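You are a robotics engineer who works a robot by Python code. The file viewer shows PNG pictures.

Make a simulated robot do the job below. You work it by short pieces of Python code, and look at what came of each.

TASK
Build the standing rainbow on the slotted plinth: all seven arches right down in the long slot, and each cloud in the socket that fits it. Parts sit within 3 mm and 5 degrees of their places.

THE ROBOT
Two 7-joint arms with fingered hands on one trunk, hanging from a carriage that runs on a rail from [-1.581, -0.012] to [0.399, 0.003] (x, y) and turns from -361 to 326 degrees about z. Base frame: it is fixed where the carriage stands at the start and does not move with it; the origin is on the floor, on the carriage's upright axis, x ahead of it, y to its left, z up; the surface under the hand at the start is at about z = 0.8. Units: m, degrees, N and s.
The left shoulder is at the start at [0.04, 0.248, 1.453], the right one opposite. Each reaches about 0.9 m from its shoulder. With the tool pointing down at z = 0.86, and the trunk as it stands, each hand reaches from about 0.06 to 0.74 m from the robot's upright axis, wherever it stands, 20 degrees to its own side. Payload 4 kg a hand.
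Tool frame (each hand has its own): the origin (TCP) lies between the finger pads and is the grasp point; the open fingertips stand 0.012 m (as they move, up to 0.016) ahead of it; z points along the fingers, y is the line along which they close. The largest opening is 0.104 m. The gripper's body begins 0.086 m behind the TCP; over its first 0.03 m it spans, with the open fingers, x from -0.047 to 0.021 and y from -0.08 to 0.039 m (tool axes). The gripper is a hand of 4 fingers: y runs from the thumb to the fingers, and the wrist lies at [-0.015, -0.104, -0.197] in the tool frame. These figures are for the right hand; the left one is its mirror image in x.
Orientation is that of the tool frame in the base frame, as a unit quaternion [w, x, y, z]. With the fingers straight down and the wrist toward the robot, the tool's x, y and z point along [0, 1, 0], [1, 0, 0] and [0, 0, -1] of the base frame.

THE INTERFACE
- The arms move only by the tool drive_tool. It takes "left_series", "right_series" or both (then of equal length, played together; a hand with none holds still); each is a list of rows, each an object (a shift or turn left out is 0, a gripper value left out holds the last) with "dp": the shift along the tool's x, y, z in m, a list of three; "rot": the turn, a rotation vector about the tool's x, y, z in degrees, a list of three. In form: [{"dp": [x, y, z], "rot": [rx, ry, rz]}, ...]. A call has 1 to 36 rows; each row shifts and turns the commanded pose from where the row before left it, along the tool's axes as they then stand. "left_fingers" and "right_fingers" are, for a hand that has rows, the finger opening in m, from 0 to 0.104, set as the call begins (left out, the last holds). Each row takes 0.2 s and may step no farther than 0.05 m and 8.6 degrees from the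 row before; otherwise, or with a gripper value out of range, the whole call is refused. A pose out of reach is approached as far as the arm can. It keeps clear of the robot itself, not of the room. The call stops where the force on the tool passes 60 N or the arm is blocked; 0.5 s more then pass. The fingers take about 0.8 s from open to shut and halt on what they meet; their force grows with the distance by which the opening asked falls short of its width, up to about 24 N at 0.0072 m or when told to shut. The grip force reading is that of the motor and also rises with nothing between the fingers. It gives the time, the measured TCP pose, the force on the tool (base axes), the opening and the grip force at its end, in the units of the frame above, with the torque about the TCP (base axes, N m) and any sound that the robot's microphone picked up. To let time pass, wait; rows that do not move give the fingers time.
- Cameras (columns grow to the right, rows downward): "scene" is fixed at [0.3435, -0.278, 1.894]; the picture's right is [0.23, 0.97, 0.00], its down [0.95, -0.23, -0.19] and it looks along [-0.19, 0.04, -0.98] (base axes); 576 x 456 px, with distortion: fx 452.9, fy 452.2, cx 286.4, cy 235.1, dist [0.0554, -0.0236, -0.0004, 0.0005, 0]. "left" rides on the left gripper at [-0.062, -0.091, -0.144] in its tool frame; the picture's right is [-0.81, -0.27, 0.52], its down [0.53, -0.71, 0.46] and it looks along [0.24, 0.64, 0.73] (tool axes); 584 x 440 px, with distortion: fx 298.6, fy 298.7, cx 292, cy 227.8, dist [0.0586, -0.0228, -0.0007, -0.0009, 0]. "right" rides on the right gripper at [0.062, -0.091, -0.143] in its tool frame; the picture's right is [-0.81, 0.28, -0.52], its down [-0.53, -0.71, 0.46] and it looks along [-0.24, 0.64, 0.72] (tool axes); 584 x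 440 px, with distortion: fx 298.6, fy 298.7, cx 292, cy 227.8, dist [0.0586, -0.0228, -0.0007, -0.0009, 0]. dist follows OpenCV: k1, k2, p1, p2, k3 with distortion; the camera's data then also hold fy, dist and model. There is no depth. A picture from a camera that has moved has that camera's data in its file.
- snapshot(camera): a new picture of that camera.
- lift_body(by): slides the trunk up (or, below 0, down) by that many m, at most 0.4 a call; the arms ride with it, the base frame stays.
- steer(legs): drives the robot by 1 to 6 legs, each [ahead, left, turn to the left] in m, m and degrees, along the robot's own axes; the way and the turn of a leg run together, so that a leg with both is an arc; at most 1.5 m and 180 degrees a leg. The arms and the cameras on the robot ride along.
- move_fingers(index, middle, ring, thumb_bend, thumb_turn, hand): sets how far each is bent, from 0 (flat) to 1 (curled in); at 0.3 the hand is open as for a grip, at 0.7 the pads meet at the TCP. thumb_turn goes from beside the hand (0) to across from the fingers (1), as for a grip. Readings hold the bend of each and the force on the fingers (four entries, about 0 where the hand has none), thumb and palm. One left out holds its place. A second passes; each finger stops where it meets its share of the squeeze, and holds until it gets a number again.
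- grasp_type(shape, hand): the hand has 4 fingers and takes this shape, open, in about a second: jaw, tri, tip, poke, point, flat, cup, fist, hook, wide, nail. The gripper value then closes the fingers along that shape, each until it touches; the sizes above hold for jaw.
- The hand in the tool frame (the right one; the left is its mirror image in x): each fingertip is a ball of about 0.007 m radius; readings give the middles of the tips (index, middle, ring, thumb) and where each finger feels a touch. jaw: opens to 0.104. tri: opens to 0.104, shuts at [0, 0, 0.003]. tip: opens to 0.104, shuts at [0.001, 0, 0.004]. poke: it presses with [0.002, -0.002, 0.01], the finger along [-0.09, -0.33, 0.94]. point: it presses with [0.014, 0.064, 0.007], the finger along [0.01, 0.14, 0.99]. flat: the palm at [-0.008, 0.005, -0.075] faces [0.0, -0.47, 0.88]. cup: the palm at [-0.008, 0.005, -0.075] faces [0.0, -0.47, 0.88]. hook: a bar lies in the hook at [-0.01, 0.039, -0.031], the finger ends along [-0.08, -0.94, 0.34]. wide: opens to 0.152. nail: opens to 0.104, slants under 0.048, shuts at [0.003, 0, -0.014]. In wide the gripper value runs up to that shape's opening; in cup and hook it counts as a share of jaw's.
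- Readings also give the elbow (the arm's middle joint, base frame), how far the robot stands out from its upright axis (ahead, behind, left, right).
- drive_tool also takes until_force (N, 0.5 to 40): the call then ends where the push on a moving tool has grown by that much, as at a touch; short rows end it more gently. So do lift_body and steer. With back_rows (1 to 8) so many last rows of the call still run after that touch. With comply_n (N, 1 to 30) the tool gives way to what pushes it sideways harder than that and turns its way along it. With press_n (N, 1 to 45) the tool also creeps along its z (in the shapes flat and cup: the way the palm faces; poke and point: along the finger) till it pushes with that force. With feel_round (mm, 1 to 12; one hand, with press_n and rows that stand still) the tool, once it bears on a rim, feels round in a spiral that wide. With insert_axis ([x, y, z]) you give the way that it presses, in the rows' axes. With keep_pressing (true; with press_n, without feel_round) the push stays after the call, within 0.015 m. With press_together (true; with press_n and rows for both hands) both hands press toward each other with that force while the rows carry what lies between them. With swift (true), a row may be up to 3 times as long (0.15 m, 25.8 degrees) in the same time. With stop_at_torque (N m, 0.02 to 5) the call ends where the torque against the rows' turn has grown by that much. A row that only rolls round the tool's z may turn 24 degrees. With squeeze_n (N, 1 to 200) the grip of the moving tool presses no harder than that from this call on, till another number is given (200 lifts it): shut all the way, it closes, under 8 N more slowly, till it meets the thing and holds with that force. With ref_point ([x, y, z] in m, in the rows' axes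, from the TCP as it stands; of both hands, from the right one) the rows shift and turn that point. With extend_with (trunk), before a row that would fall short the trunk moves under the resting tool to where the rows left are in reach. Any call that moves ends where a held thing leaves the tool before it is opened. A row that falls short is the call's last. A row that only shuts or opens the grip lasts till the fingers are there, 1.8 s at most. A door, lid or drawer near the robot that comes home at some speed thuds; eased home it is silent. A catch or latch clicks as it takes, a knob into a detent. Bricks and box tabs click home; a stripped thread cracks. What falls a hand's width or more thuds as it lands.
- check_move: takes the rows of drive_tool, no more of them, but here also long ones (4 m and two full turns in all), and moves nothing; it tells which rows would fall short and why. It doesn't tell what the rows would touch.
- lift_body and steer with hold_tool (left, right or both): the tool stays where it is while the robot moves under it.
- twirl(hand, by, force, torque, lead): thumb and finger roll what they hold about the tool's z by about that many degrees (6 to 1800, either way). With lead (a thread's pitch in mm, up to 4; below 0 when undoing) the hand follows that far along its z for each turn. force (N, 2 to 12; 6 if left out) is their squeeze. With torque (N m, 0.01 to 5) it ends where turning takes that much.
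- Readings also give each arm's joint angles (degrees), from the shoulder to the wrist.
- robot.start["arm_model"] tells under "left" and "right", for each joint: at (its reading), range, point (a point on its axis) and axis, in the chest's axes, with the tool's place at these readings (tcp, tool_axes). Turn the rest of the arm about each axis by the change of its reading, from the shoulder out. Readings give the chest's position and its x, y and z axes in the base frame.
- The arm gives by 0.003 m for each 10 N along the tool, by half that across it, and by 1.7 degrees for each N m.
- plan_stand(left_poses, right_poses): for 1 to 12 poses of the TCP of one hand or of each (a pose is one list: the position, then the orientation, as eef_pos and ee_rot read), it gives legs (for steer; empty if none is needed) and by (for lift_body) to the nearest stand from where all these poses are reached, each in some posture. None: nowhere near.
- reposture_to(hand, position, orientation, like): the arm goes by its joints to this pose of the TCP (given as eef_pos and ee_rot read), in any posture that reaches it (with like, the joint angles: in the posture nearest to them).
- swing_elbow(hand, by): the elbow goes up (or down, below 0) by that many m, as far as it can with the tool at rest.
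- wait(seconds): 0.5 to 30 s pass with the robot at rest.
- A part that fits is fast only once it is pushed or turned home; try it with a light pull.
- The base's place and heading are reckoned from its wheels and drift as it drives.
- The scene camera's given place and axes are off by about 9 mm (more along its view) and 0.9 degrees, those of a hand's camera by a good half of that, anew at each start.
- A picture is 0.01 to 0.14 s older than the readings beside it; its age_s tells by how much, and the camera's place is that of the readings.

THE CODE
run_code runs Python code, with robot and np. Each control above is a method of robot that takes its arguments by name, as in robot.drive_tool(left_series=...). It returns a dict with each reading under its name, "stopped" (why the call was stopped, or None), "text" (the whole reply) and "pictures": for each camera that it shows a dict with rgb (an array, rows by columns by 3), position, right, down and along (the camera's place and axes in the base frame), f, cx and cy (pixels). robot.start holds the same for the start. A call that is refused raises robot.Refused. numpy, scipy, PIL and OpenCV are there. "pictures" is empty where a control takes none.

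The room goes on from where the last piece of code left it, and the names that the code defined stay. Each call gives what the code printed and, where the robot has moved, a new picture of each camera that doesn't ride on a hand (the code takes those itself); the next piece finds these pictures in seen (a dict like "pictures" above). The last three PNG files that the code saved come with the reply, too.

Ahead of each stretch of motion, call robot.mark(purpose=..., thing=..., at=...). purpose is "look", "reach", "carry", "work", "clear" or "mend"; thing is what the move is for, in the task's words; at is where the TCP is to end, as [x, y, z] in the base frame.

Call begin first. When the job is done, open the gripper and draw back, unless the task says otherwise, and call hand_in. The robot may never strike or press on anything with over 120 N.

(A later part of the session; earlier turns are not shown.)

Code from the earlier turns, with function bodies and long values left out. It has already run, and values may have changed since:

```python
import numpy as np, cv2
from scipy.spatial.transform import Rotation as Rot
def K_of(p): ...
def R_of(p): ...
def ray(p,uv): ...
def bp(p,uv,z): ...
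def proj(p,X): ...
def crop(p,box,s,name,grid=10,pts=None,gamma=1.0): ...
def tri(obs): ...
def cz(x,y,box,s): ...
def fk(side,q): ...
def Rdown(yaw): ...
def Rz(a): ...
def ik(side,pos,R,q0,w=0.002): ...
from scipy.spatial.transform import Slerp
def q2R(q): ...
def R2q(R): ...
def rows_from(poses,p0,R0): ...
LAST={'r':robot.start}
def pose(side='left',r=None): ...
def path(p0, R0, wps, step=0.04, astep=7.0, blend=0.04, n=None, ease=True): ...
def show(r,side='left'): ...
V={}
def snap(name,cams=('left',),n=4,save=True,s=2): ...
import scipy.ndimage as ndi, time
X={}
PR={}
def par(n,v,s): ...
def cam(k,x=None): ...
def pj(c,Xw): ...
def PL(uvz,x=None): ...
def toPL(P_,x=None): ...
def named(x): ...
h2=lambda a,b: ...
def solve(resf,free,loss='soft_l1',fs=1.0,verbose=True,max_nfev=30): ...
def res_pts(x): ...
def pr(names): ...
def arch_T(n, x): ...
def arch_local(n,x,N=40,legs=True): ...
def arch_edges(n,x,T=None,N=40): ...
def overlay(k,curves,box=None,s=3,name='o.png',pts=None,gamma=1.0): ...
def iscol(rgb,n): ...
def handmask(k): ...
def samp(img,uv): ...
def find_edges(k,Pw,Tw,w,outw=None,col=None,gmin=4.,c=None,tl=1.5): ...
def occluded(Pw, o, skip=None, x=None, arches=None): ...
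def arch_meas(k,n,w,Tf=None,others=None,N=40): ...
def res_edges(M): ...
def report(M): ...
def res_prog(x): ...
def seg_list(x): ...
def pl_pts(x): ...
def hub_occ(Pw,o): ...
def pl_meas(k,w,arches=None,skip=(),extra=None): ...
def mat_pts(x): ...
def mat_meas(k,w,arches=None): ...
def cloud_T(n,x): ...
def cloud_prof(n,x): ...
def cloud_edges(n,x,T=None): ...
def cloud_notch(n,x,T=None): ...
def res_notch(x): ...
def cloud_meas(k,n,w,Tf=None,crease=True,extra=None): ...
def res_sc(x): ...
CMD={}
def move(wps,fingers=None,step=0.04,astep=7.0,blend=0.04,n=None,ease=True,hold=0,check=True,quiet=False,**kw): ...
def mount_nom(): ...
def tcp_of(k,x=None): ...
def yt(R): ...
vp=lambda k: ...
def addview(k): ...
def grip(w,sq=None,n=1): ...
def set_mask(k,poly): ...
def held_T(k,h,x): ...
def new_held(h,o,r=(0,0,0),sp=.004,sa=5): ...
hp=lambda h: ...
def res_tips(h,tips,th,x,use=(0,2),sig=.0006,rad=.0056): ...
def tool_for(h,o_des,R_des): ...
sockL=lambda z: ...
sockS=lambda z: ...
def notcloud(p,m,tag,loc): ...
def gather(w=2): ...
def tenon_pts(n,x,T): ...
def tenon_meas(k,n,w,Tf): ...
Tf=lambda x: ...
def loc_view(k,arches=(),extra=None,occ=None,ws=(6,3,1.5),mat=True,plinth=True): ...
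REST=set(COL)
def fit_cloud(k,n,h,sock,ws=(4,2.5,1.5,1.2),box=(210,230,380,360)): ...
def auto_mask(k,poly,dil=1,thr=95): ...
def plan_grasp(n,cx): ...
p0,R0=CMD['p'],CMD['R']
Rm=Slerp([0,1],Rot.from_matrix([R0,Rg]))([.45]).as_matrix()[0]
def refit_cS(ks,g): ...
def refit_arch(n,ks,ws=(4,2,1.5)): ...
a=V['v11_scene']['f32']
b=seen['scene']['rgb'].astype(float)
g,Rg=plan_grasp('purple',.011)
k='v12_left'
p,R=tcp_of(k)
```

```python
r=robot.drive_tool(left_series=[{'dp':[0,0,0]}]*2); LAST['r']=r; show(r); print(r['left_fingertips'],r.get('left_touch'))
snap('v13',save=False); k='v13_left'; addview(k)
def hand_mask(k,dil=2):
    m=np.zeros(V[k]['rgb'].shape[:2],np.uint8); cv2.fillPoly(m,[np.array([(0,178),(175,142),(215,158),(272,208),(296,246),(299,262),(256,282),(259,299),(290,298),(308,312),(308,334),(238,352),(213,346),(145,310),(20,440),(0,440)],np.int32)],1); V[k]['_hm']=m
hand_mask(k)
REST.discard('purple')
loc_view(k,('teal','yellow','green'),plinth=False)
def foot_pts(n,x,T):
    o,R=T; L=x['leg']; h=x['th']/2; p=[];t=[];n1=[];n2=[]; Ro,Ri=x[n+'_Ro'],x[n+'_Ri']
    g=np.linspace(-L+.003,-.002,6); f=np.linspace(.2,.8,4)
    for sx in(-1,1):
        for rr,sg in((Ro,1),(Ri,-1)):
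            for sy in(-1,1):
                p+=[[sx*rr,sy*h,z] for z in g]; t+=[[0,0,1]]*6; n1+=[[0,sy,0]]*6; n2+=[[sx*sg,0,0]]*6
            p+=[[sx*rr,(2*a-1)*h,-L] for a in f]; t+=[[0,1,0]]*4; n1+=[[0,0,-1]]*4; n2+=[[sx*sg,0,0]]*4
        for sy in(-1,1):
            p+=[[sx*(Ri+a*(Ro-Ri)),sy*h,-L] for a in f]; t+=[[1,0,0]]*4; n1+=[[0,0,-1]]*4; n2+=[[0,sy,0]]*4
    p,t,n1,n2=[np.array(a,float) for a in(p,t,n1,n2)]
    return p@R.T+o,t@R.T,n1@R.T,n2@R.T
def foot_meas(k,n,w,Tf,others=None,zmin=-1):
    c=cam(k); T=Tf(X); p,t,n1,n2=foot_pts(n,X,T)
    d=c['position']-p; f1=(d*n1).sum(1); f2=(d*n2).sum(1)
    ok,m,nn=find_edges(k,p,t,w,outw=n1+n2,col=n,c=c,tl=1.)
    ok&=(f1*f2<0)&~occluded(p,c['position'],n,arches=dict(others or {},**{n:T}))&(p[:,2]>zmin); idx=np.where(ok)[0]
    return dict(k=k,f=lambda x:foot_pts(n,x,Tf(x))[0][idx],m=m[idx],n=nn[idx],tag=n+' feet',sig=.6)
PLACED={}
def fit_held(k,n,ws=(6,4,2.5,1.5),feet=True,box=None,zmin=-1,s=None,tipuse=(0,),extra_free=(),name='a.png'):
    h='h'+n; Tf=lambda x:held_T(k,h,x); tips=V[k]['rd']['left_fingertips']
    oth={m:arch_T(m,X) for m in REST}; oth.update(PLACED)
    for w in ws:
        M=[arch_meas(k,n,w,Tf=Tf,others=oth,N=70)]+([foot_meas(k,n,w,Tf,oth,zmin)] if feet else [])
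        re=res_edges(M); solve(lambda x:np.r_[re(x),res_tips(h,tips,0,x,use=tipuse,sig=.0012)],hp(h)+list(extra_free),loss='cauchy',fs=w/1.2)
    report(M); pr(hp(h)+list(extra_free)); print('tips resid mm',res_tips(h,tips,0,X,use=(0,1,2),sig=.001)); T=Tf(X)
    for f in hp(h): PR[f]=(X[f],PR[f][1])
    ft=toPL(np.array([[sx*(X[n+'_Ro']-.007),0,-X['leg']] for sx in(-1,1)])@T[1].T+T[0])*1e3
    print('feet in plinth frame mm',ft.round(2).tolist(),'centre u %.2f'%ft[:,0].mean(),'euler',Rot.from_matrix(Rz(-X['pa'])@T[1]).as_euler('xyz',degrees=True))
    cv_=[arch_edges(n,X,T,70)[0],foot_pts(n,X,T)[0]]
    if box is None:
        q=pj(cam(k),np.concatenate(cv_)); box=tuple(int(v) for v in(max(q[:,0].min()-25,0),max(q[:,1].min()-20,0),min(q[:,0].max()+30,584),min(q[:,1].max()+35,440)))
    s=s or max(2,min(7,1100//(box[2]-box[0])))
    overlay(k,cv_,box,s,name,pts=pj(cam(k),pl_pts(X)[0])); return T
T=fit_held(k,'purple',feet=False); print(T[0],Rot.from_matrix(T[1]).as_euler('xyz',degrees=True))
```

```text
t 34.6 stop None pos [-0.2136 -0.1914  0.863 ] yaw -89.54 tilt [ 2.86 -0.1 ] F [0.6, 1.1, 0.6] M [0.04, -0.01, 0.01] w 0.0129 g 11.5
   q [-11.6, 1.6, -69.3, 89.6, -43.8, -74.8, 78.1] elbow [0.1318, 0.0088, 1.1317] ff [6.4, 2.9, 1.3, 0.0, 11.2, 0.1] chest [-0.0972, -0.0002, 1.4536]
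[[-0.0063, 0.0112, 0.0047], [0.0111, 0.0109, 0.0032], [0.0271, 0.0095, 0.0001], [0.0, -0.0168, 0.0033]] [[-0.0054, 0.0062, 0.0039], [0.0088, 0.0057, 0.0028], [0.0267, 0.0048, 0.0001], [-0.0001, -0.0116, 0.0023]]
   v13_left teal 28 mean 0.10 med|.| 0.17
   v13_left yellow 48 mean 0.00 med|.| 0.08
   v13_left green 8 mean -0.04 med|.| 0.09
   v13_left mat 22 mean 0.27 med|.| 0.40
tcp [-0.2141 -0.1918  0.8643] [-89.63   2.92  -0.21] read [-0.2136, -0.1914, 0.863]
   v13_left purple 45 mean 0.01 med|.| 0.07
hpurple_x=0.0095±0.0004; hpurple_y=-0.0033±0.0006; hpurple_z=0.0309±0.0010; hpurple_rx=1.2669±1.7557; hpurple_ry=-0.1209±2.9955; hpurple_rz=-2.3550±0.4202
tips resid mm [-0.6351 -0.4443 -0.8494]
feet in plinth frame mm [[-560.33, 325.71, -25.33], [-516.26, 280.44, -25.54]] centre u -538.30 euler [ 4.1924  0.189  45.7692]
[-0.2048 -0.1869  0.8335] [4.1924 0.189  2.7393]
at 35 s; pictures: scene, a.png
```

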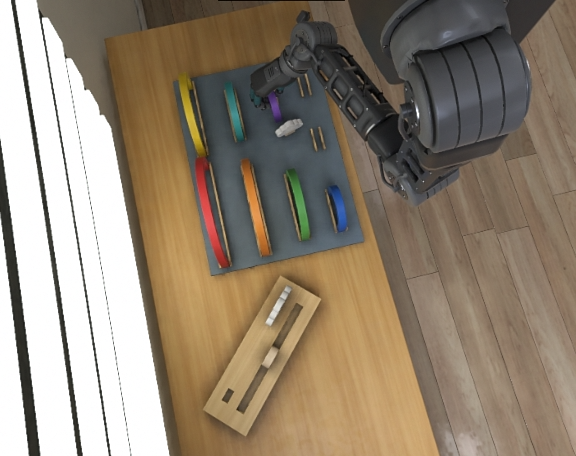

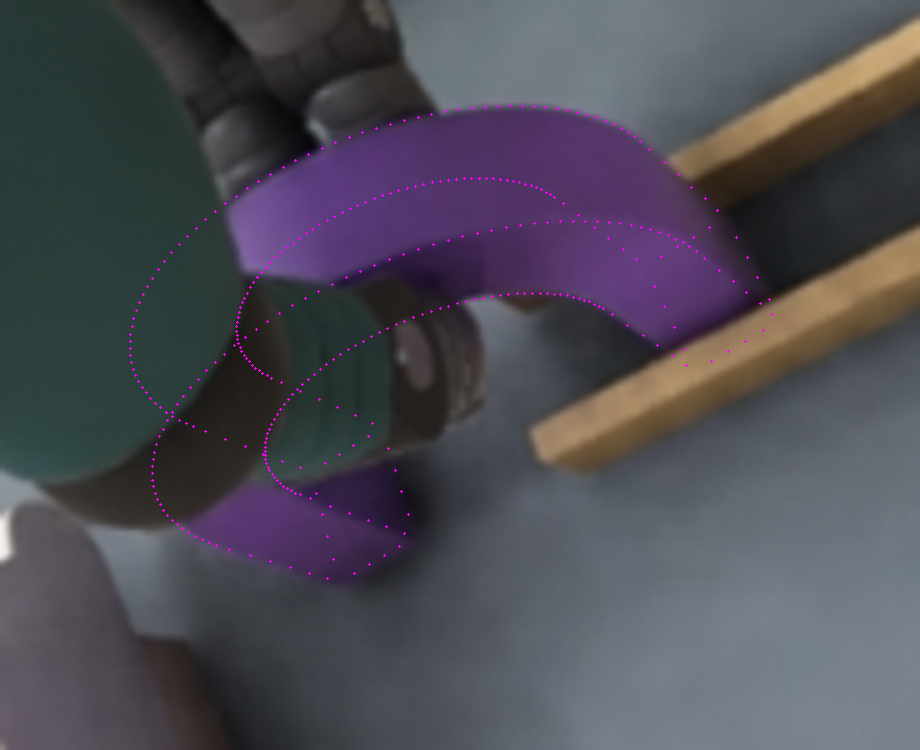

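```python
def hub_pts(x):
    t=np.linspace(.1,np.pi-.1,24); p=[];T=[];n1=[];n2=[]
    for s in(-1,1):
        p.append(np.c_[x['hubR']*np.cos(t),0*t+s*x['hubw'],x['hubz']+x['hubR']*np.sin(t)]);T.append(np.c_[-np.sin(t),0*t,np.cos(t)]);n1.append(np.tile([0,s,0.],(24,1)));n2.append(np.c_[np.cos(t),0*t,np.sin(t)])
    p,T,n1,n2=[np.concatenate(a) for a in(p,T,n1,n2)]; o=PL([0,0,0],x)
    return PL(p+[x['hubu'],0,0],x),PL(T,x)-o,PL(n1,x)-o,PL(n2,x)-o
par('hubu',0,.002)
for w in(4,2.5,1.5):
    M=[]
    for kk in('v0_right','v1_right','v1_left','v7_left','v2_scene'):
        c=cam(kk); p,t,n1,n2=hub_pts(X); d=c['position']-p; ok,m,nn=find_edges(kk,p,t,w,gmin=2.5); ok&=((d*n1).sum(1)>0)|((d*n2).sum(1)>0); idx=np.where(ok)[0]
        M.append(dict(k=kk,f=lambda x,idx=idx:hub_pts(x)[0][idx],m=m[idx],n=nn[idx],tag='hub',sig=.6))
    solve(res_edges(M),['hubR','hubz','hubw','hubu'],loss='cauchy')
report(M);pr(['hubR','hubz','hubw','hubu'])
def place_pose(n,foot_z,u=0,v=0):
    return tool_for('h'+n,PL([u,v,foot_z+X['leg']])[0],Rz(X['pa']))
X['hpurple_rx']=0
CMD['p']=(CMD['p']+tcp_of('v13_left')[0])/2
hz=X['hubz']+X['hubR']
pt,Rt=place_pose('purple',hz+.004); print(pt,yt(Rt))
p0,R0=CMD['p'],CMD['R']
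robot.mark(purpose='carry',thing='purple arch',at=place_pose('purple',X['hubz']-X['leg'])[0].tolist())
r=move([(p0+[0,0,.09],R0),(np.r_[p0[:2]+[.09,-.01],1.03],R0),(np.r_[pt[:2]+[-.08,.03],1.03],Rt),(pt+[0,0,.04],Rt),(pt,Rt)],step=.042,blend=.04,hold=1)
snap('v14'); addview('v14_left')
```

```text
v0_right hub 46 mean 0.02 med|.| 0.16
   v1_right hub 43 mean 0.03 med|.| 0.14
   v1_left hub 40 mean 0.01 med|.| 0.29
   v7_left hub 15 mean 0.24 med|.| 0.17
   v2_scene hub 48 mean 0.08 med|.| 0.19
hubR=0.0233±0.0003; hubz=0.0150±0.0004; hubw=0.0088±0.0001; hubu=-0.0000±0.0002
[ 0.3863 -0.3261  0.9322] [-135.38    0.      0.12]
NOT MOVED: left hand would fall short: row 9, 10, 11, 12, 13, 14, 15, 16, 17 (row 9: joint 4 at its end (1 is at the shoulder); short by 0.008 m and 1.0 degrees; another posture of the arm reaches the last pose; with extend_with the robot looks for a place from which the rows are in reach)
left fingertips at the last pose, as now bent (base frame): [[0.375, -0.329, 0.93], [0.387, -0.341, 0.931], [0.399, -0.352, 0.935], [0.4, -0.314, 0.931]]
at 35 s; pictures: scene, v14_left.png
```

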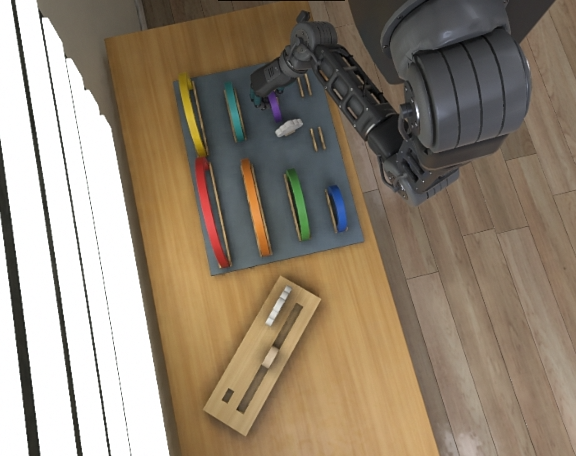

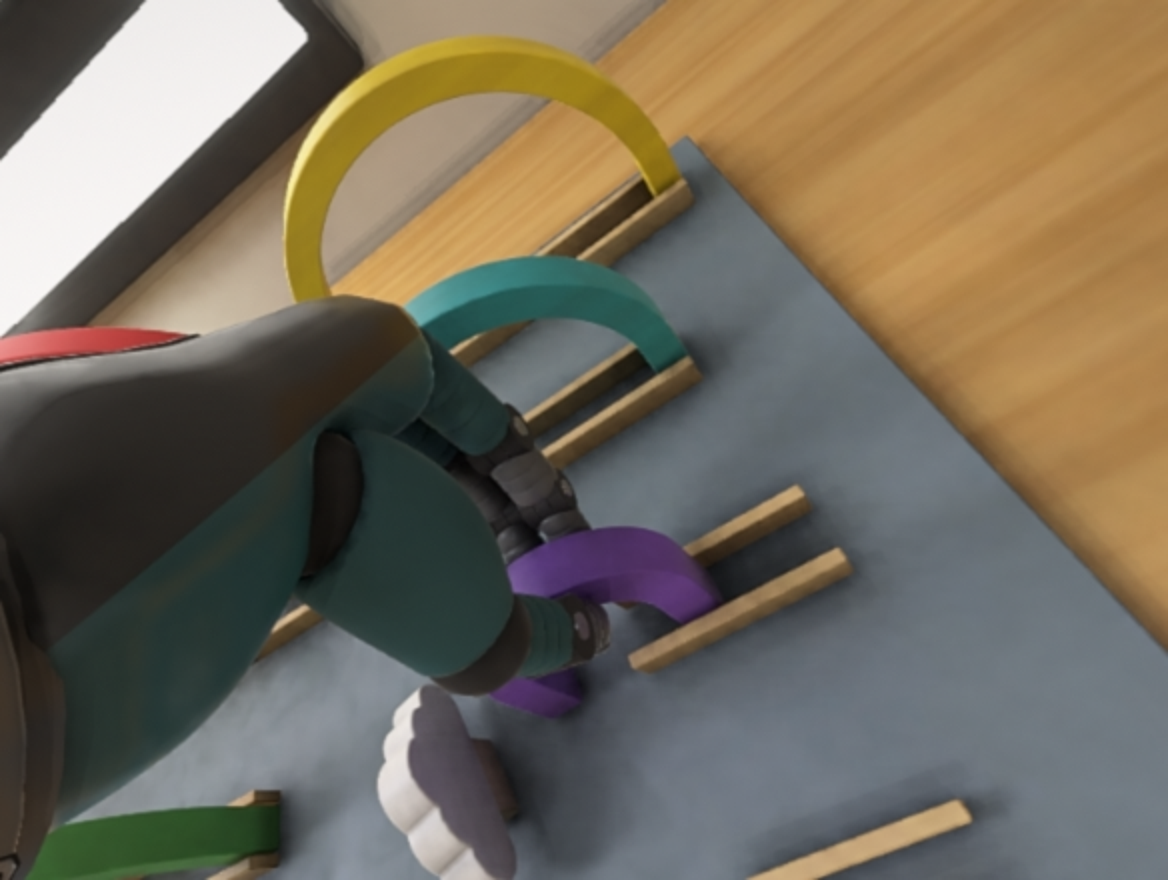

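```python
Rq=lambda A,B,f:Slerp([0,1],Rot.from_matrix([A,B]))([f]).as_matrix()[0]
wps=[(p0+[0,0,.085],R0),(np.array([-.12,-.215,.995]),R0),(np.array([.13,-.24,.995]),Rq(R0,Rt,.15)),(np.r_[pt[:2]+[-.06,.02],.995],Rt),(pt+[0,0,.03],Rt),(pt,Rt)]
r=move(wps,step=.042,blend=.035,hold=1)
if r: snap('v14'); addview('v14_left')
```

```text
t 40.3 stop None pos [ 0.3889 -0.326   0.9338] yaw -135.28 tilt [-0.02  0.26] F [-0.1, 0.1, 0.3] M [0.02, 0.06, 0.0] w 0.0121 g 11.9
   q [63.3, 89.3, -120.8, 93.8, -9.6, 20.5, 63.2] elbow [0.4753, -0.0732, 1.4285] ff [6.8, 2.7, 1.1, 0.0, 10.7, 0.1] chest [-0.0963, -0.0011, 1.4566]
   rows 22 err mm [2.6 0.1 1.6] ["left joints allow a turn about the tool's z of: [250.0, -10.0]"]
at 40 s; pictures: scene, v14_left.png
```

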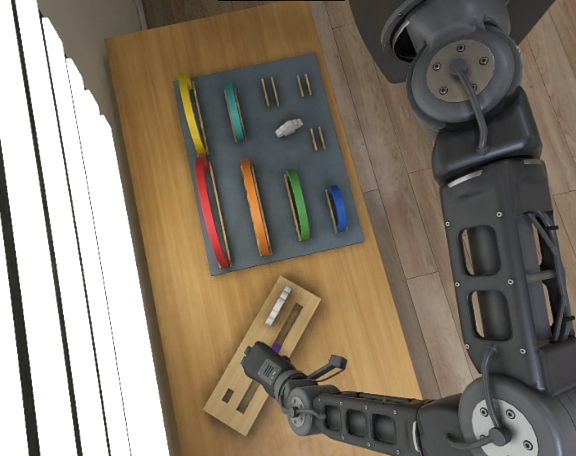

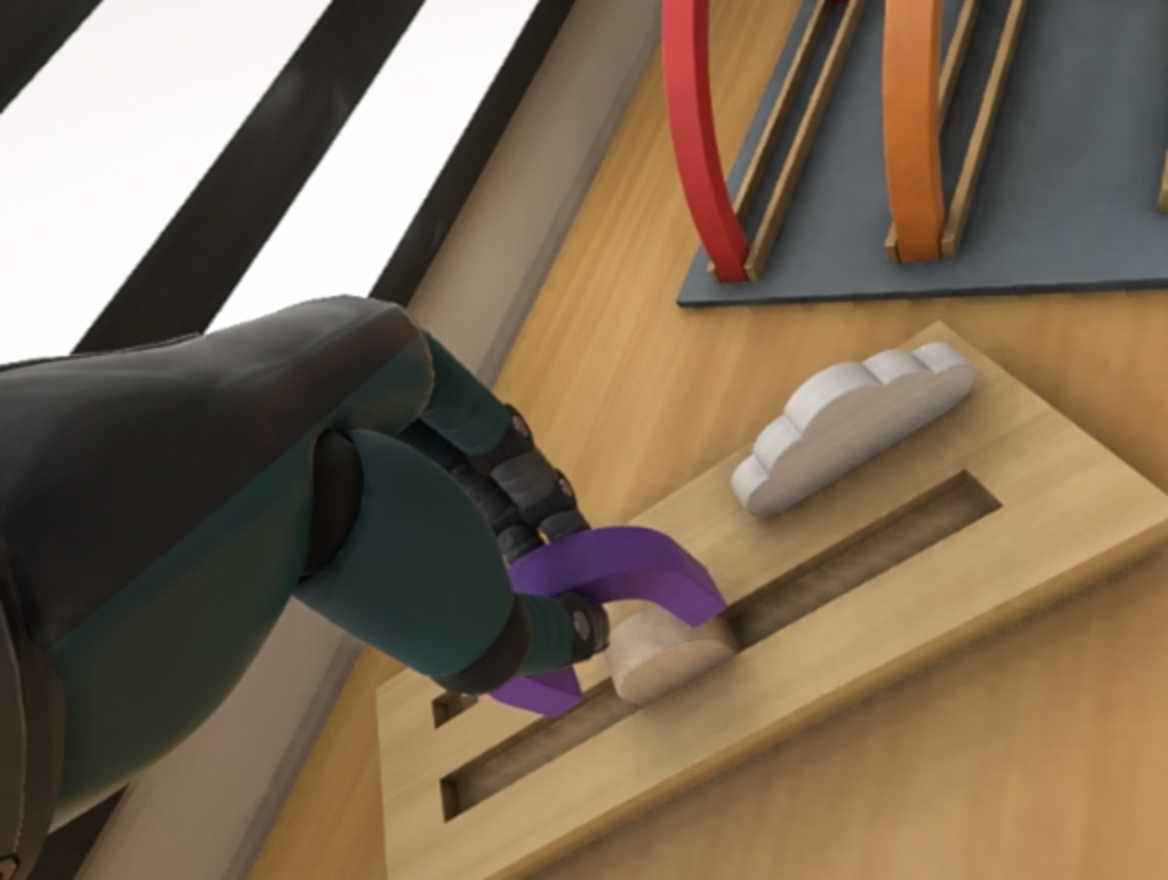

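```python
CLOUDS={'cB':lambda:(sockL(-X['cht']),Rz(X['pa']))}
def extra_for(k):
    def f(p,m,tag,loc):
        ok=np.ones(len(m),bool); c=cam(k)
        for n,Tc in CLOUDS.items():
            hull=cv2.convexHull(pj(c,cloud_edges(n,X,Tc())[0]).astype(np.float32))
            ok&=np.array([cv2.pointPolygonTest(hull,(float(a),float(b)),True)<-3 for a,b in m]); ok&=~np.char.startswith(tag,'L' if n=='cB' else 'S')
        return ok
    return f
def measure(k,n,zmin=-1,ws=(6,4,2.5,1.5),**kw):
    hand_mask(k)
    occ=lambda:dict(PLACED,**{n:held_T(k,'h'+n,X)})
    loc_view(k,[a for a in('orange','red') if a in REST],extra_for(k),occ=occ,ws=(8,4,2,1.5))
    return fit_held(k,n,zmin=zmin,ws=ws,**kw)
T=measure('v14_left','purple')
T=fit_held('v14_left','purple',ws=(1.5,),extra_free=['leg','th'])
```

```text
v14_left orange 7 mean -0.16 med|.| 0.11
   v14_left red 24 mean 0.14 med|.| 0.23
   v14_left plinth 158 mean 0.00 med|.| 0.07
   v14_left mat 25 mean 0.05 med|.| 0.10
tcp [ 0.3896 -0.3263  0.934 ] [-135.34   -0.04    0.25] read [0.3889, -0.326, 0.9338]
   v14_left purple 31 mean 0.05 med|.| 0.07
   v14_left purple feet 20 mean -0.00 med|.| 0.07
hpurple_x=0.0093±0.0003; hpurple_y=-0.0029±0.0003; hpurple_z=0.0324±0.0007; hpurple_rx=0.1510±0.3348; hpurple_ry=-0.1878±0.6339; hpurple_rz=-4.0894±0.2820
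tips resid mm [-0.8859 -0.2957 -0.5344]
feet in plinth frame mm [[-29.06, -0.84, 42.52], [34.1, -2.8, 42.59]] centre u 2.52 euler [ 0.1044 -0.0655  1.7783]
   v14_left purple 34 mean -0.00 med|.| 0.03
   v14_left purple feet 21 mean 0.00 med|.| 0.05
hpurple_x=0.0089±0.0005; hpurple_y=-0.0035±0.0007; hpurple_z=0.0315±0.0012; hpurple_rx=1.1453±1.0249; hpurple_ry=-0.8071±0.9613; hpurple_rz=-3.8028±0.4310; leg=0.0275±0.0016; th=0.0170±0.0005
tips resid mm [-0.6518 -0.1112 -0.4208]
feet in plinth frame mm [[-29.72, -2.12, 44.77], [33.44, -3.77, 44.19]] centre u 1.86 euler [1.1194 0.5205 1.4989]
at 40 s; pictures: a.png
```

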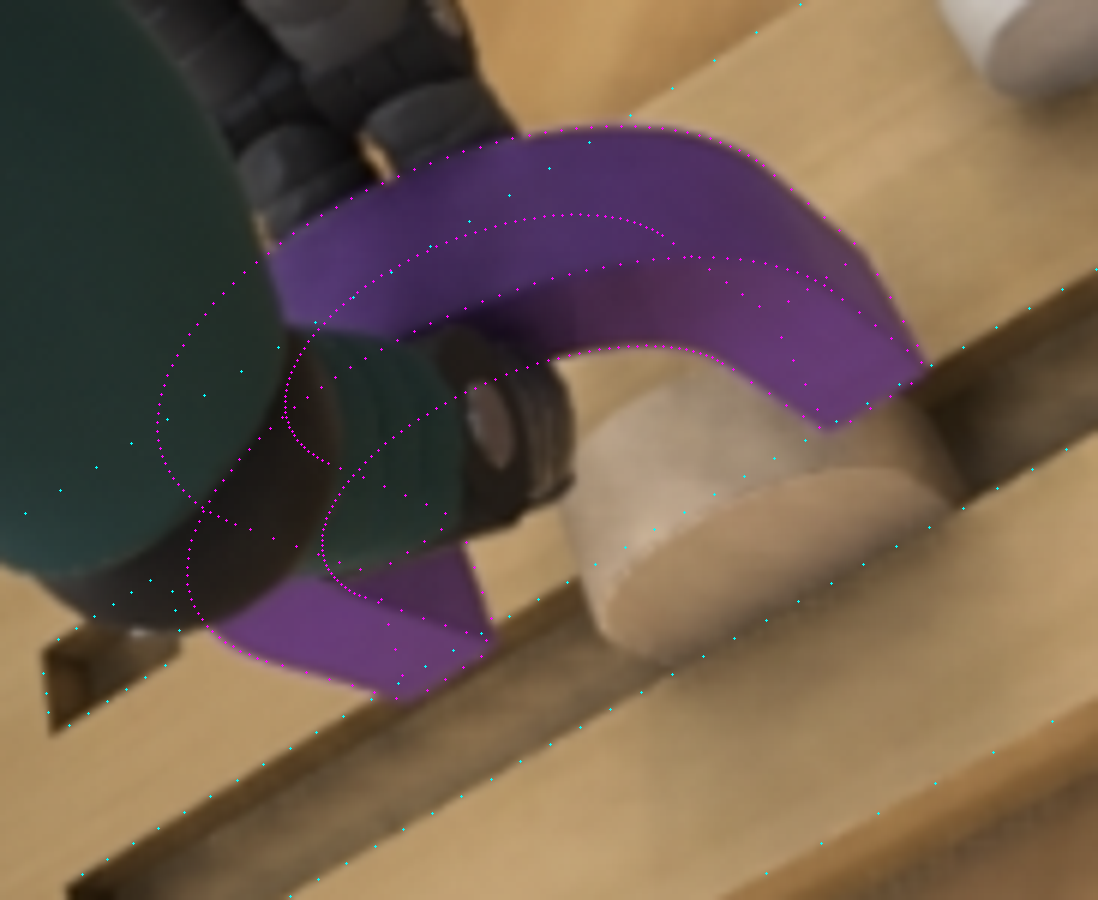

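```python
X['leg']=.028;X['th']=.0173
T=fit_held('v14_left','purple',ws=(1.5,1.5))
def sync(k,gain=.7):
    p,R=tcp_of(k); d=p-CMD['p']; print('sync mm',d*1e3); CMD['p']=CMD['p']+gain*d; CMD['R']=Rq(CMD['R'],R,gain)
sync('v14_left')
pt,Rt=place_pose('purple',.022)
r=move([(pt,Rt)],step=.006,astep=1.5,until_force=4)
snap('v15',save=False); addview('v15_left'); T=measure('v15_left','purple',ws=(3,1.5))
```

```text
v14_left purple 32 mean 0.03 med|.| 0.04
   v14_left purple feet 22 mean -0.01 med|.| 0.06
hpurple_x=0.0091±0.0002; hpurple_y=-0.0032±0.0003; hpurple_z=0.0320±0.0006; hpurple_rx=0.6513±0.3264; hpurple_ry=-0.4959±0.5666; hpurple_rz=-3.9604±0.2594
tips resid mm [-0.7962 -0.2288 -0.5007]
feet in plinth frame mm [[-29.37, -1.46, 43.61], [33.78, -3.28, 43.36]] centre u 2.20 euler [0.6153 0.2252 1.6516]
sync mm [ 2.6912 -0.1959  1.3597]
t 41.9 stop None pos [ 0.3851 -0.3248  0.9148] yaw -136.78 tilt [-0.39  0.54] F [-0.4, -0.8, -0.7] M [0.03, 0.01, -0.03] w 0.0121 g 13.1
   q [59.8, 85.7, -120.5, 90.4, 0.4, 21.3, 52.8] elbow [0.47, -0.0892, 1.4173] ff [6.8, 2.7, 1.1, 0.1, 10.7, 0.1] chest [-0.0964, -0.0011, 1.4566]
   rows 6 err mm [-1.7  0.8  2.3] ["left joints allow a turn about the tool's z of: [250.0, -10.0]"]
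   v15_left orange 6 mean -0.26 med|.| 0.24
   v15_left red 22 mean 0.04 med|.| 0.19
   v15_left plinth 157 mean 0.01 med|.| 0.08
   v15_left mat 24 mean 0.01 med|.| 0.13
tcp [ 0.3867 -0.3249  0.9136] [-136.87   -0.38    0.47] read [0.3851, -0.3248, 0.9148]
   v15_left purple 32 mean -0.02 med|.| 0.10
   v15_left purple feet 19 mean 0.04 med|.| 0.11
hpurple_x=0.0095±0.0003; hpurple_y=-0.0029±0.0003; hpurple_z=0.0323±0.0007; hpurple_rx=0.9083±0.3580; hpurple_ry=0.2403±0.6907; hpurple_rz=-4.0524±0.2939
tips resid mm [-1.2632 -0.6854 -0.9487]
feet in plinth frame mm [[-31.47, -0.38, 22.4], [31.7, -0.61, 23.19]] centre u 0.12 euler [ 0.4908 -0.7146  0.2113]
at 42 s; pictures: scene, a.png
```

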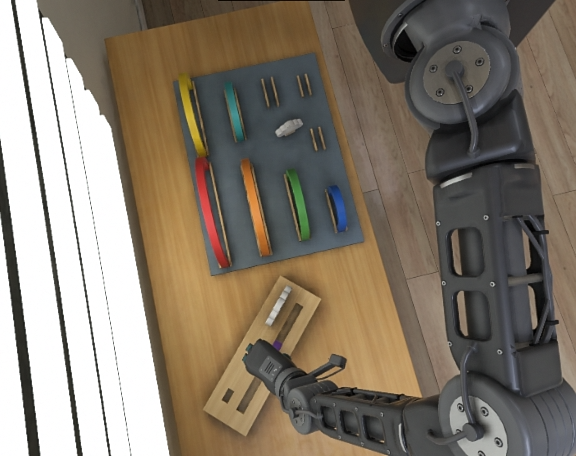

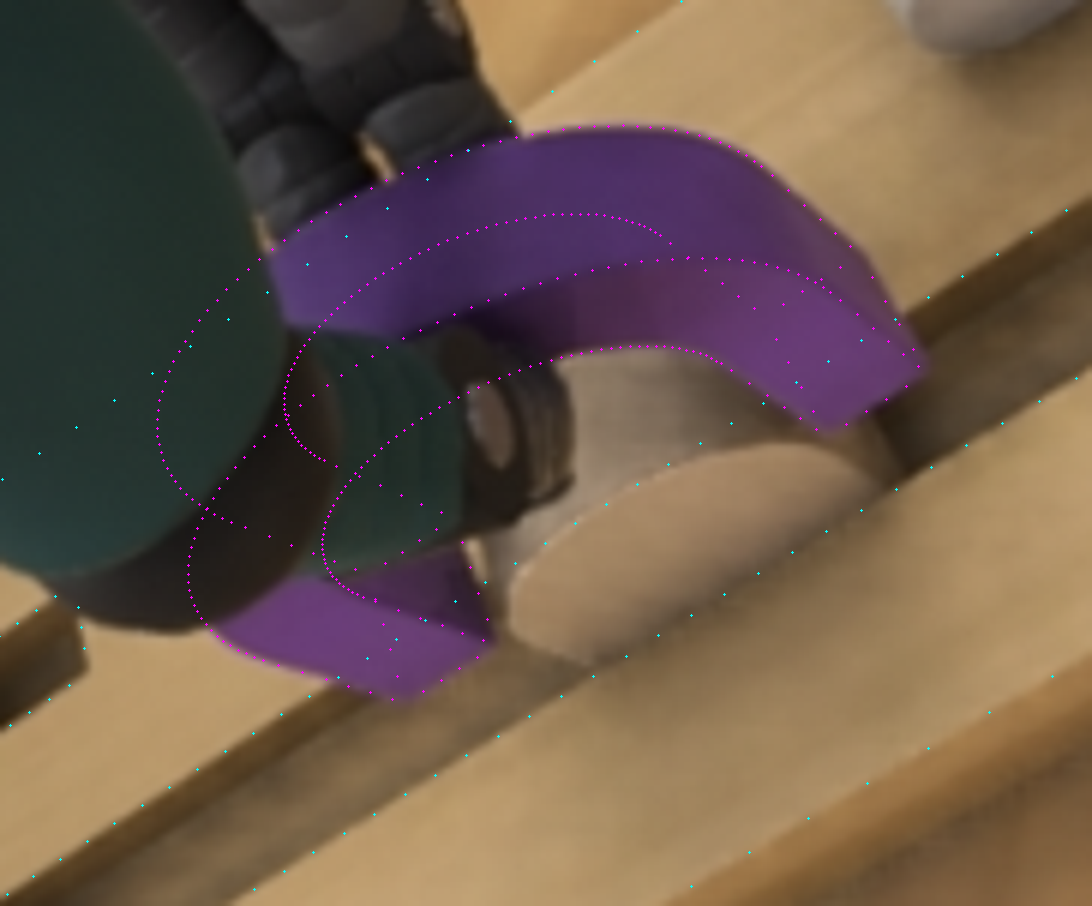

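```python
sync('v15_left',1.0)
pt,Rt=place_pose('purple',.010,v=-.0001)
r=move([(pt,Rt),(pt-[0,0,.026],Rt)],step=.003,astep=1,blend=0,ease=False,until_force=4)
snap('v16',save=False); addview('v16_left'); T=measure('v16_left','purple',ws=(3,1.5),zmin=X['pz']+.002)
```

```text
sync mm [0.3013 0.4849 0.5511]
t 45.2 stop stopped in row 13 (left hand): the force on the tool changed by as much as was asked; the commanded pose now lies on the row's line, as far along as the tool got pos [ 0.3854 -0.3273  0.8786] yaw -137.43 tilt [-1.12 -0.26] F [0.6, -0.1, 1.3] M [-0.01, -0.01, 0.03] w 0.0117 g 11.9
   q [52.2, 79.1, -117.5, 82.5, 12.2, 24.5, 42.8] elbow [0.4633, -0.112, 1.3933] ff [7.4, 2.1, 0.9, 0.0, 11.1, 0.1] chest [-0.0962, -0.0011, 1.4565]
   rows 13 err mm [-1.8 -2.1  3.6] ["left joints allow a turn about the tool's z of: [250.0, -10.0]", "stopped in row 13 (left hand): the force on the tool changed by as much as was asked; the commanded pose now lies on the row's line, as far along as the tool got"]
   v16_left orange 5 mean -0.37 med|.| 0.36
   v16_left red 17 mean 0.03 med|.| 0.18
   v16_left plinth 157 mean 0.00 med|.| 0.08
   v16_left mat 23 mean 0.04 med|.| 0.09
tcp [ 0.3868 -0.3265  0.8779] [-137.4    -0.99   -0.33] read [0.3854, -0.3273, 0.8786]
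   v16_left purple 24 mean -0.01 med|.| 0.05
   v16_left purple feet 4 mean 0.05 med|.| 0.07
hpurple_x=0.0095±0.0005; hpurple_y=-0.0041±0.0007; hpurple_z=0.0307±0.0013; hpurple_rx=0.6301±1.3628; hpurple_ry=-0.2251±2.0820; hpurple_rz=-3.6873±0.7426
tips resid mm [-0.4276  0.0491  0.9242]
feet in plinth frame mm [[-31.28, -0.25, -11.15], [31.89, 0.51, -11.81]] centre u 0.31 euler [-0.3327  0.6014 -0.6893]
at 45 s; pictures: scene, a.png
```

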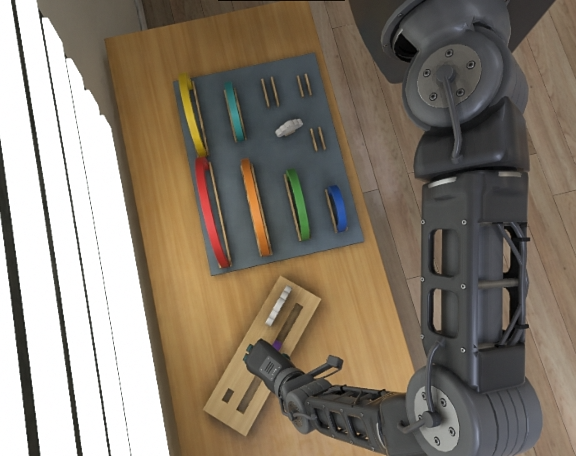

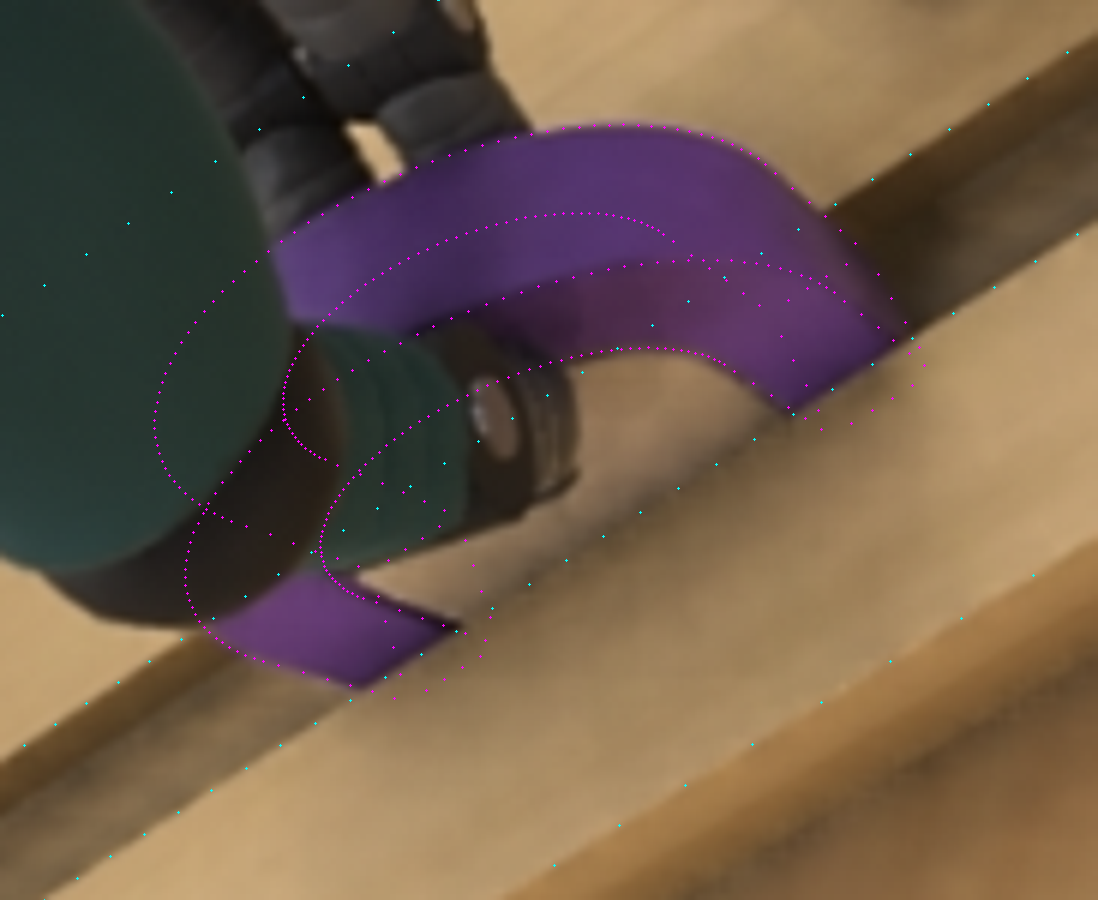

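```python
robot.mark(purpose='clear',thing='purple arch',at=(CMD['p']+[0,0,.05]).tolist())
r=grip(0.046,n=2)
snap('v17',save=False); addview('v17_left')
PLACED['purple']=(PL([0,0,X['hubz']])[0],Rz(X['pa']))
def fit_placed(n,ks,ws=(4,2,1.5)):
    q='q'+n
    if q+'_u' not in X:
        par(q+'_u',0,.002);par(q+'_v',0,.002);par(q+'_z',X['hubz'],.005);par(q+'_rx',0,2);par(q+'_ry',0,2);par(q+'_rz',0,1)
    Tf=lambda x:(PL([x[q+'_u'],x[q+'_v'],x[q+'_z']],x)[0],Rz(x['pa'])@Rot.from_euler('xyz',[x[q+'_rx'],x[q+'_ry'],x[q+'_rz']],degrees=True).as_matrix())
    fr=[q+s for s in('_u','_v','_z','_rx','_ry','_rz')]
    for w in ws:
        oth={m:T for m,T in PLACED.items() if m!=n}
        M=[arch_meas(k,n,w,Tf=Tf,others=oth,N=70) for k in ks]
        solve(res_edges(M),fr,loss='cauchy',fs=w/1.2)
    report(M);pr(fr); PLACED[n]=Tf(X)
loc_view('v17_left',('orange','red'),extra_for('v17_left'),occ=lambda:PLACED)
fit_placed('purple',['v17_left']); crop(V['v17_left'],(200,220,420,400),5,'b.png')
sync('v17_left',.5)
new_held('hS',(.008,-.002,.035),(-2,0,-3),sp=.003,sa=3)
gS,RS=tool_for('hS',np.array([X['cS_x'],X['cS_y'],X['mz']]),Rz(X['cS_a']-180)); print(gS,yt(RS))
p0,R0=CMD['p'],CMD['R']
robot.mark(purpose='reach',thing='small cloud',at=gS.tolist())
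r=move([(p0+[0,0,.05],R0),(np.r_[p0[:2]+[-.07,.04],.975],R0),(np.array([.08,-.2,.975]),Rq(R0,RS,.6)),(np.r_[gS[:2]+[.06,-.01],.975],RS),(gS+[0,0,.08],RS),(gS+[0,0,.045],RS)],step=.042,hold=1)
if r: snap('v18'); addview('v18_left'); snap('v18',('scene',),save=False)
```

```text
t 46.9 stop None pos [ 0.3852 -0.3274  0.8784] yaw -137.43 tilt [-1.12 -0.26] F [-0.8, 0.5, -0.7] M [-0.01, 0.02, -0.01] w 0.0455 g 0.1
   q [52.2, 79.1, -117.5, 82.5, 12.2, 24.6, 42.7] elbow [0.4627, -0.1152, 1.3915] ff [0.1, 0.0, 0.0, 0.0, 0.0, 0.0] chest [-0.0963, -0.0011, 1.4566]
   tips [[-0.0056, 0.0298, 0.0039], [0.0104, 0.0299, 0.0041], [0.0284, 0.0303, 0.0007], [0.0003, -0.0309, 0.0028]] []
   v17_left orange 5 mean -0.36 med|.| 0.21
   v17_left red 17 mean 0.03 med|.| 0.14
   v17_left plinth 141 mean -0.00 med|.| 0.08
   v17_left mat 23 mean 0.05 med|.| 0.09
tcp [ 0.3866 -0.3266  0.8776] [-137.42   -1.02   -0.34] read [0.3852, -0.3274, 0.8784]
   v17_left purple 40 mean 0.01 med|.| 0.06
qpurple_u=0.0005±0.0004; qpurple_v=0.0000±0.0009; qpurple_z=0.0154±0.0013; qpurple_rx=0.3169±1.5909; qpurple_ry=0.0092±1.9998; qpurple_rz=-0.2686±0.6688
sync mm [ 1.2184  0.6837 -0.9601]
[-0.1401 -0.1556  0.839 ] [-168.25    2.     -0.05]
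t 52.5 stop None pos [-0.1398 -0.1519  0.8834] yaw -168.23 tilt [2.26 0.23] F [0.5, -0.5, 0.0] M [0.01, 0.03, 0.04] w 0.0453 g 0.0
   q [-7.2, 28.4, -65.9, 112.1, 10.7, -48.9, -11.3] elbow [0.2793, -0.0238, 1.1579] ff [0.0, 0.1, 0.1, 0.1, 0.1, 0.1] chest [-0.0972, -0.0014, 1.4554]
   rows 20 err mm [ 0.3  3.7 -0.6] ["left joints allow a turn about the tool's z of: [220.0, -80.0]"]
at 52 s; pictures: scene, b.png, v18_left.png
```

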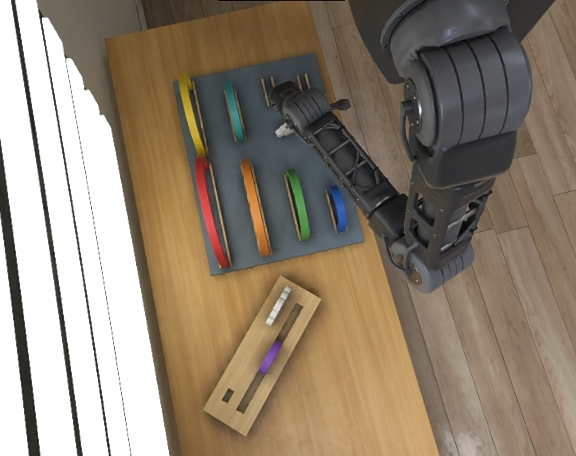

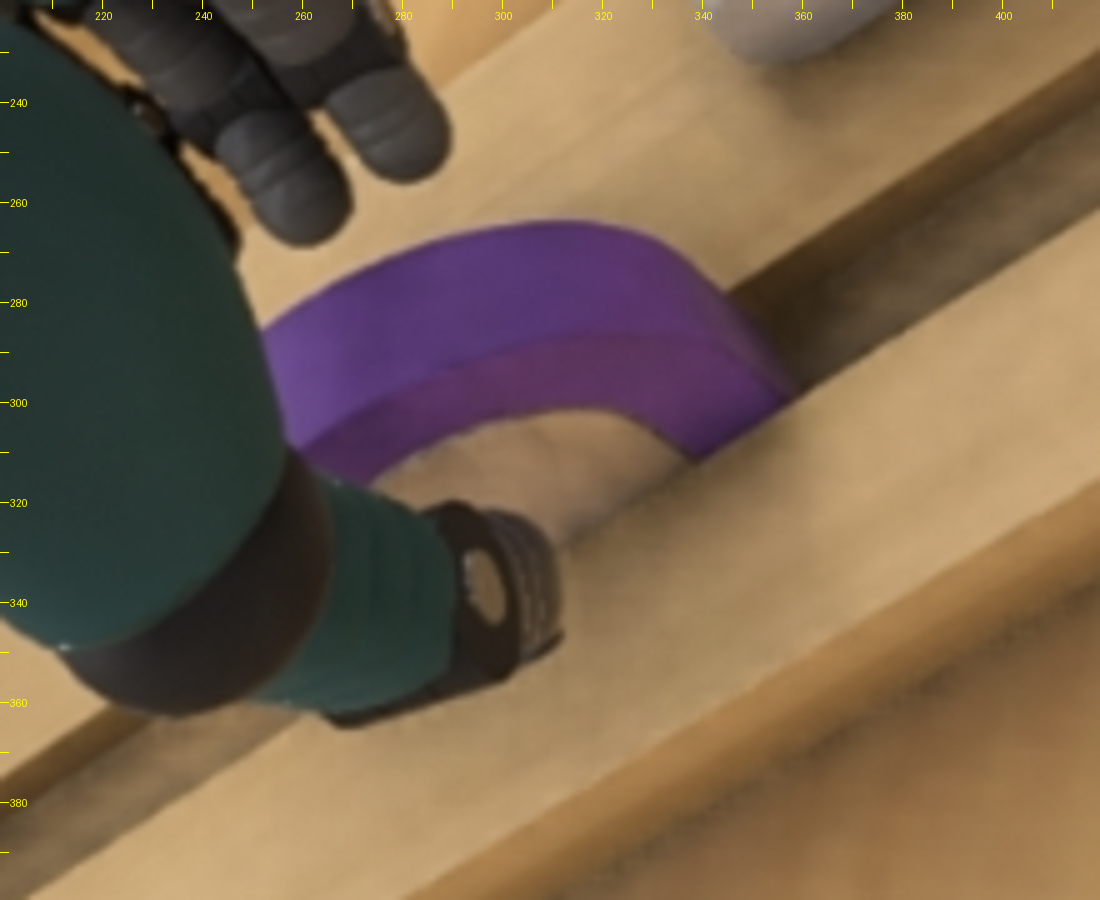

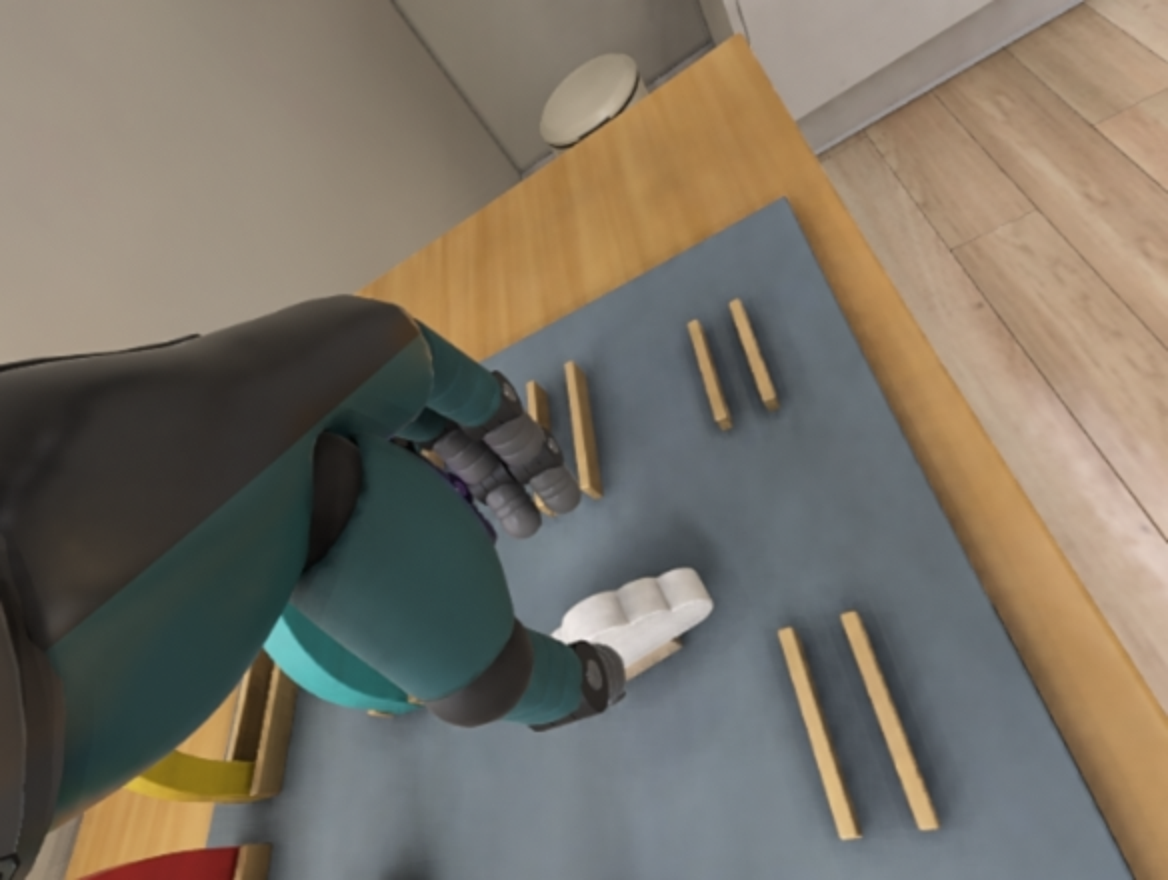

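```python
k='v18_left'
loc_view(k,('teal','yellow','red'),plinth=False)
o=np.array([X['cS_x'],X['cS_y']])
for f,s in zip(['cS_x','cS_y','cS_a','cS_tilt'],(.002,.002,1,.5)): PR[f]=(X[f],s)
for w in(4,2,1.5):
    M=[cloud_meas(k,'cS',w)]; solve(res_edges(M),['cS_x','cS_y','cS_a','cS_tilt'],loss='cauchy',fs=w/1.2)
report(M); d=np.array([X['cS_x'],X['cS_y']])-o; print('cloud shift mm',d*1e3,X['cS_a'])
overlay(k,[cloud_edges('cS',X)[0],tenon_pts('cS',X,(cloud_T('cS',X)[0],Rz(X['cS_a']-180)))[0]],(250,260,380,370),8,'a.png')
if np.abs(d).max()<.002 and len(M[0]['m'])>25:
    sync(k,.7)
    gS,RS=tool_for('hS',np.array([X['cS_x'],X['cS_y'],X['mz']]),Rz(X['cS_a']-180))
    r=move([(gS+[0,0,.025],RS),(gS,RS)],step=.018,blend=.015)
    r=grip(0.0,12,n=3); snap('v19'); addview('v19_left')
```

```text
v18_left teal 7 mean -0.07 med|.| 0.09
   v18_left yellow 6 mean -0.21 med|.| 0.14
   v18_left red 3 mean -1.43 med|.| 1.48
   v18_left mat 28 mean 0.08 med|.| 0.10
tcp [-0.1402 -0.1525  0.8843] [-168.24    2.24    0.36] read [-0.1398, -0.1519, 0.8834]
   v18_left cS 63 mean -0.09 med|.| 0.21
cloud shift mm [0.9519 0.9915] 105.66717847214547
sync mm [-0.1509  2.1277  0.404 ]
t 54.0 stop None pos [-0.1403 -0.1551  0.8371] yaw -167.41 tilt [ 2.06 -0.18] F [0.3, 0.0, -0.3] M [-0.02, 0.0, -0.01] w 0.0453 g 0.1
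   q [-6.4, 26.3, -66.2, 102.7, 12.0, -41.7, -12.4] elbow [0.2716, -0.0275, 1.1549] ff [0.0, 0.0, 0.1, 0.1, 0.0, 0.0] chest [-0.0972, -0.0014, 1.4554]
   rows 5 err mm [-1.1 -0.5 -1.9] ["left joints allow a turn about the tool's z of: [210.0, -60.0]"]
t 56.2 stop None pos [-0.1402 -0.1553  0.8375] yaw -167.41 tilt [ 2.06 -0.18] F [-0.1, -0.6, 0.7] M [0.01, 0.02, 0.0] w 0.0056 g 12.1
   q [-6.4, 26.3, -66.2, 102.8, 12.0, -41.7, -12.4] elbow [0.2675, -0.025, 1.1525] ff [8.5, 2.5, 1.9, 0.1, 12.8, 0.0] chest [-0.0971, -0.0014, 1.4555]
   tips [[-0.0057, 0.0104, 0.0042], [0.0108, 0.01, 0.0042], [0.0272, 0.0081, 0.0003], [-0.0004, -0.0128, 0.0032]] []
at 56 s; pictures: scene, a.png, v19_left.png
```

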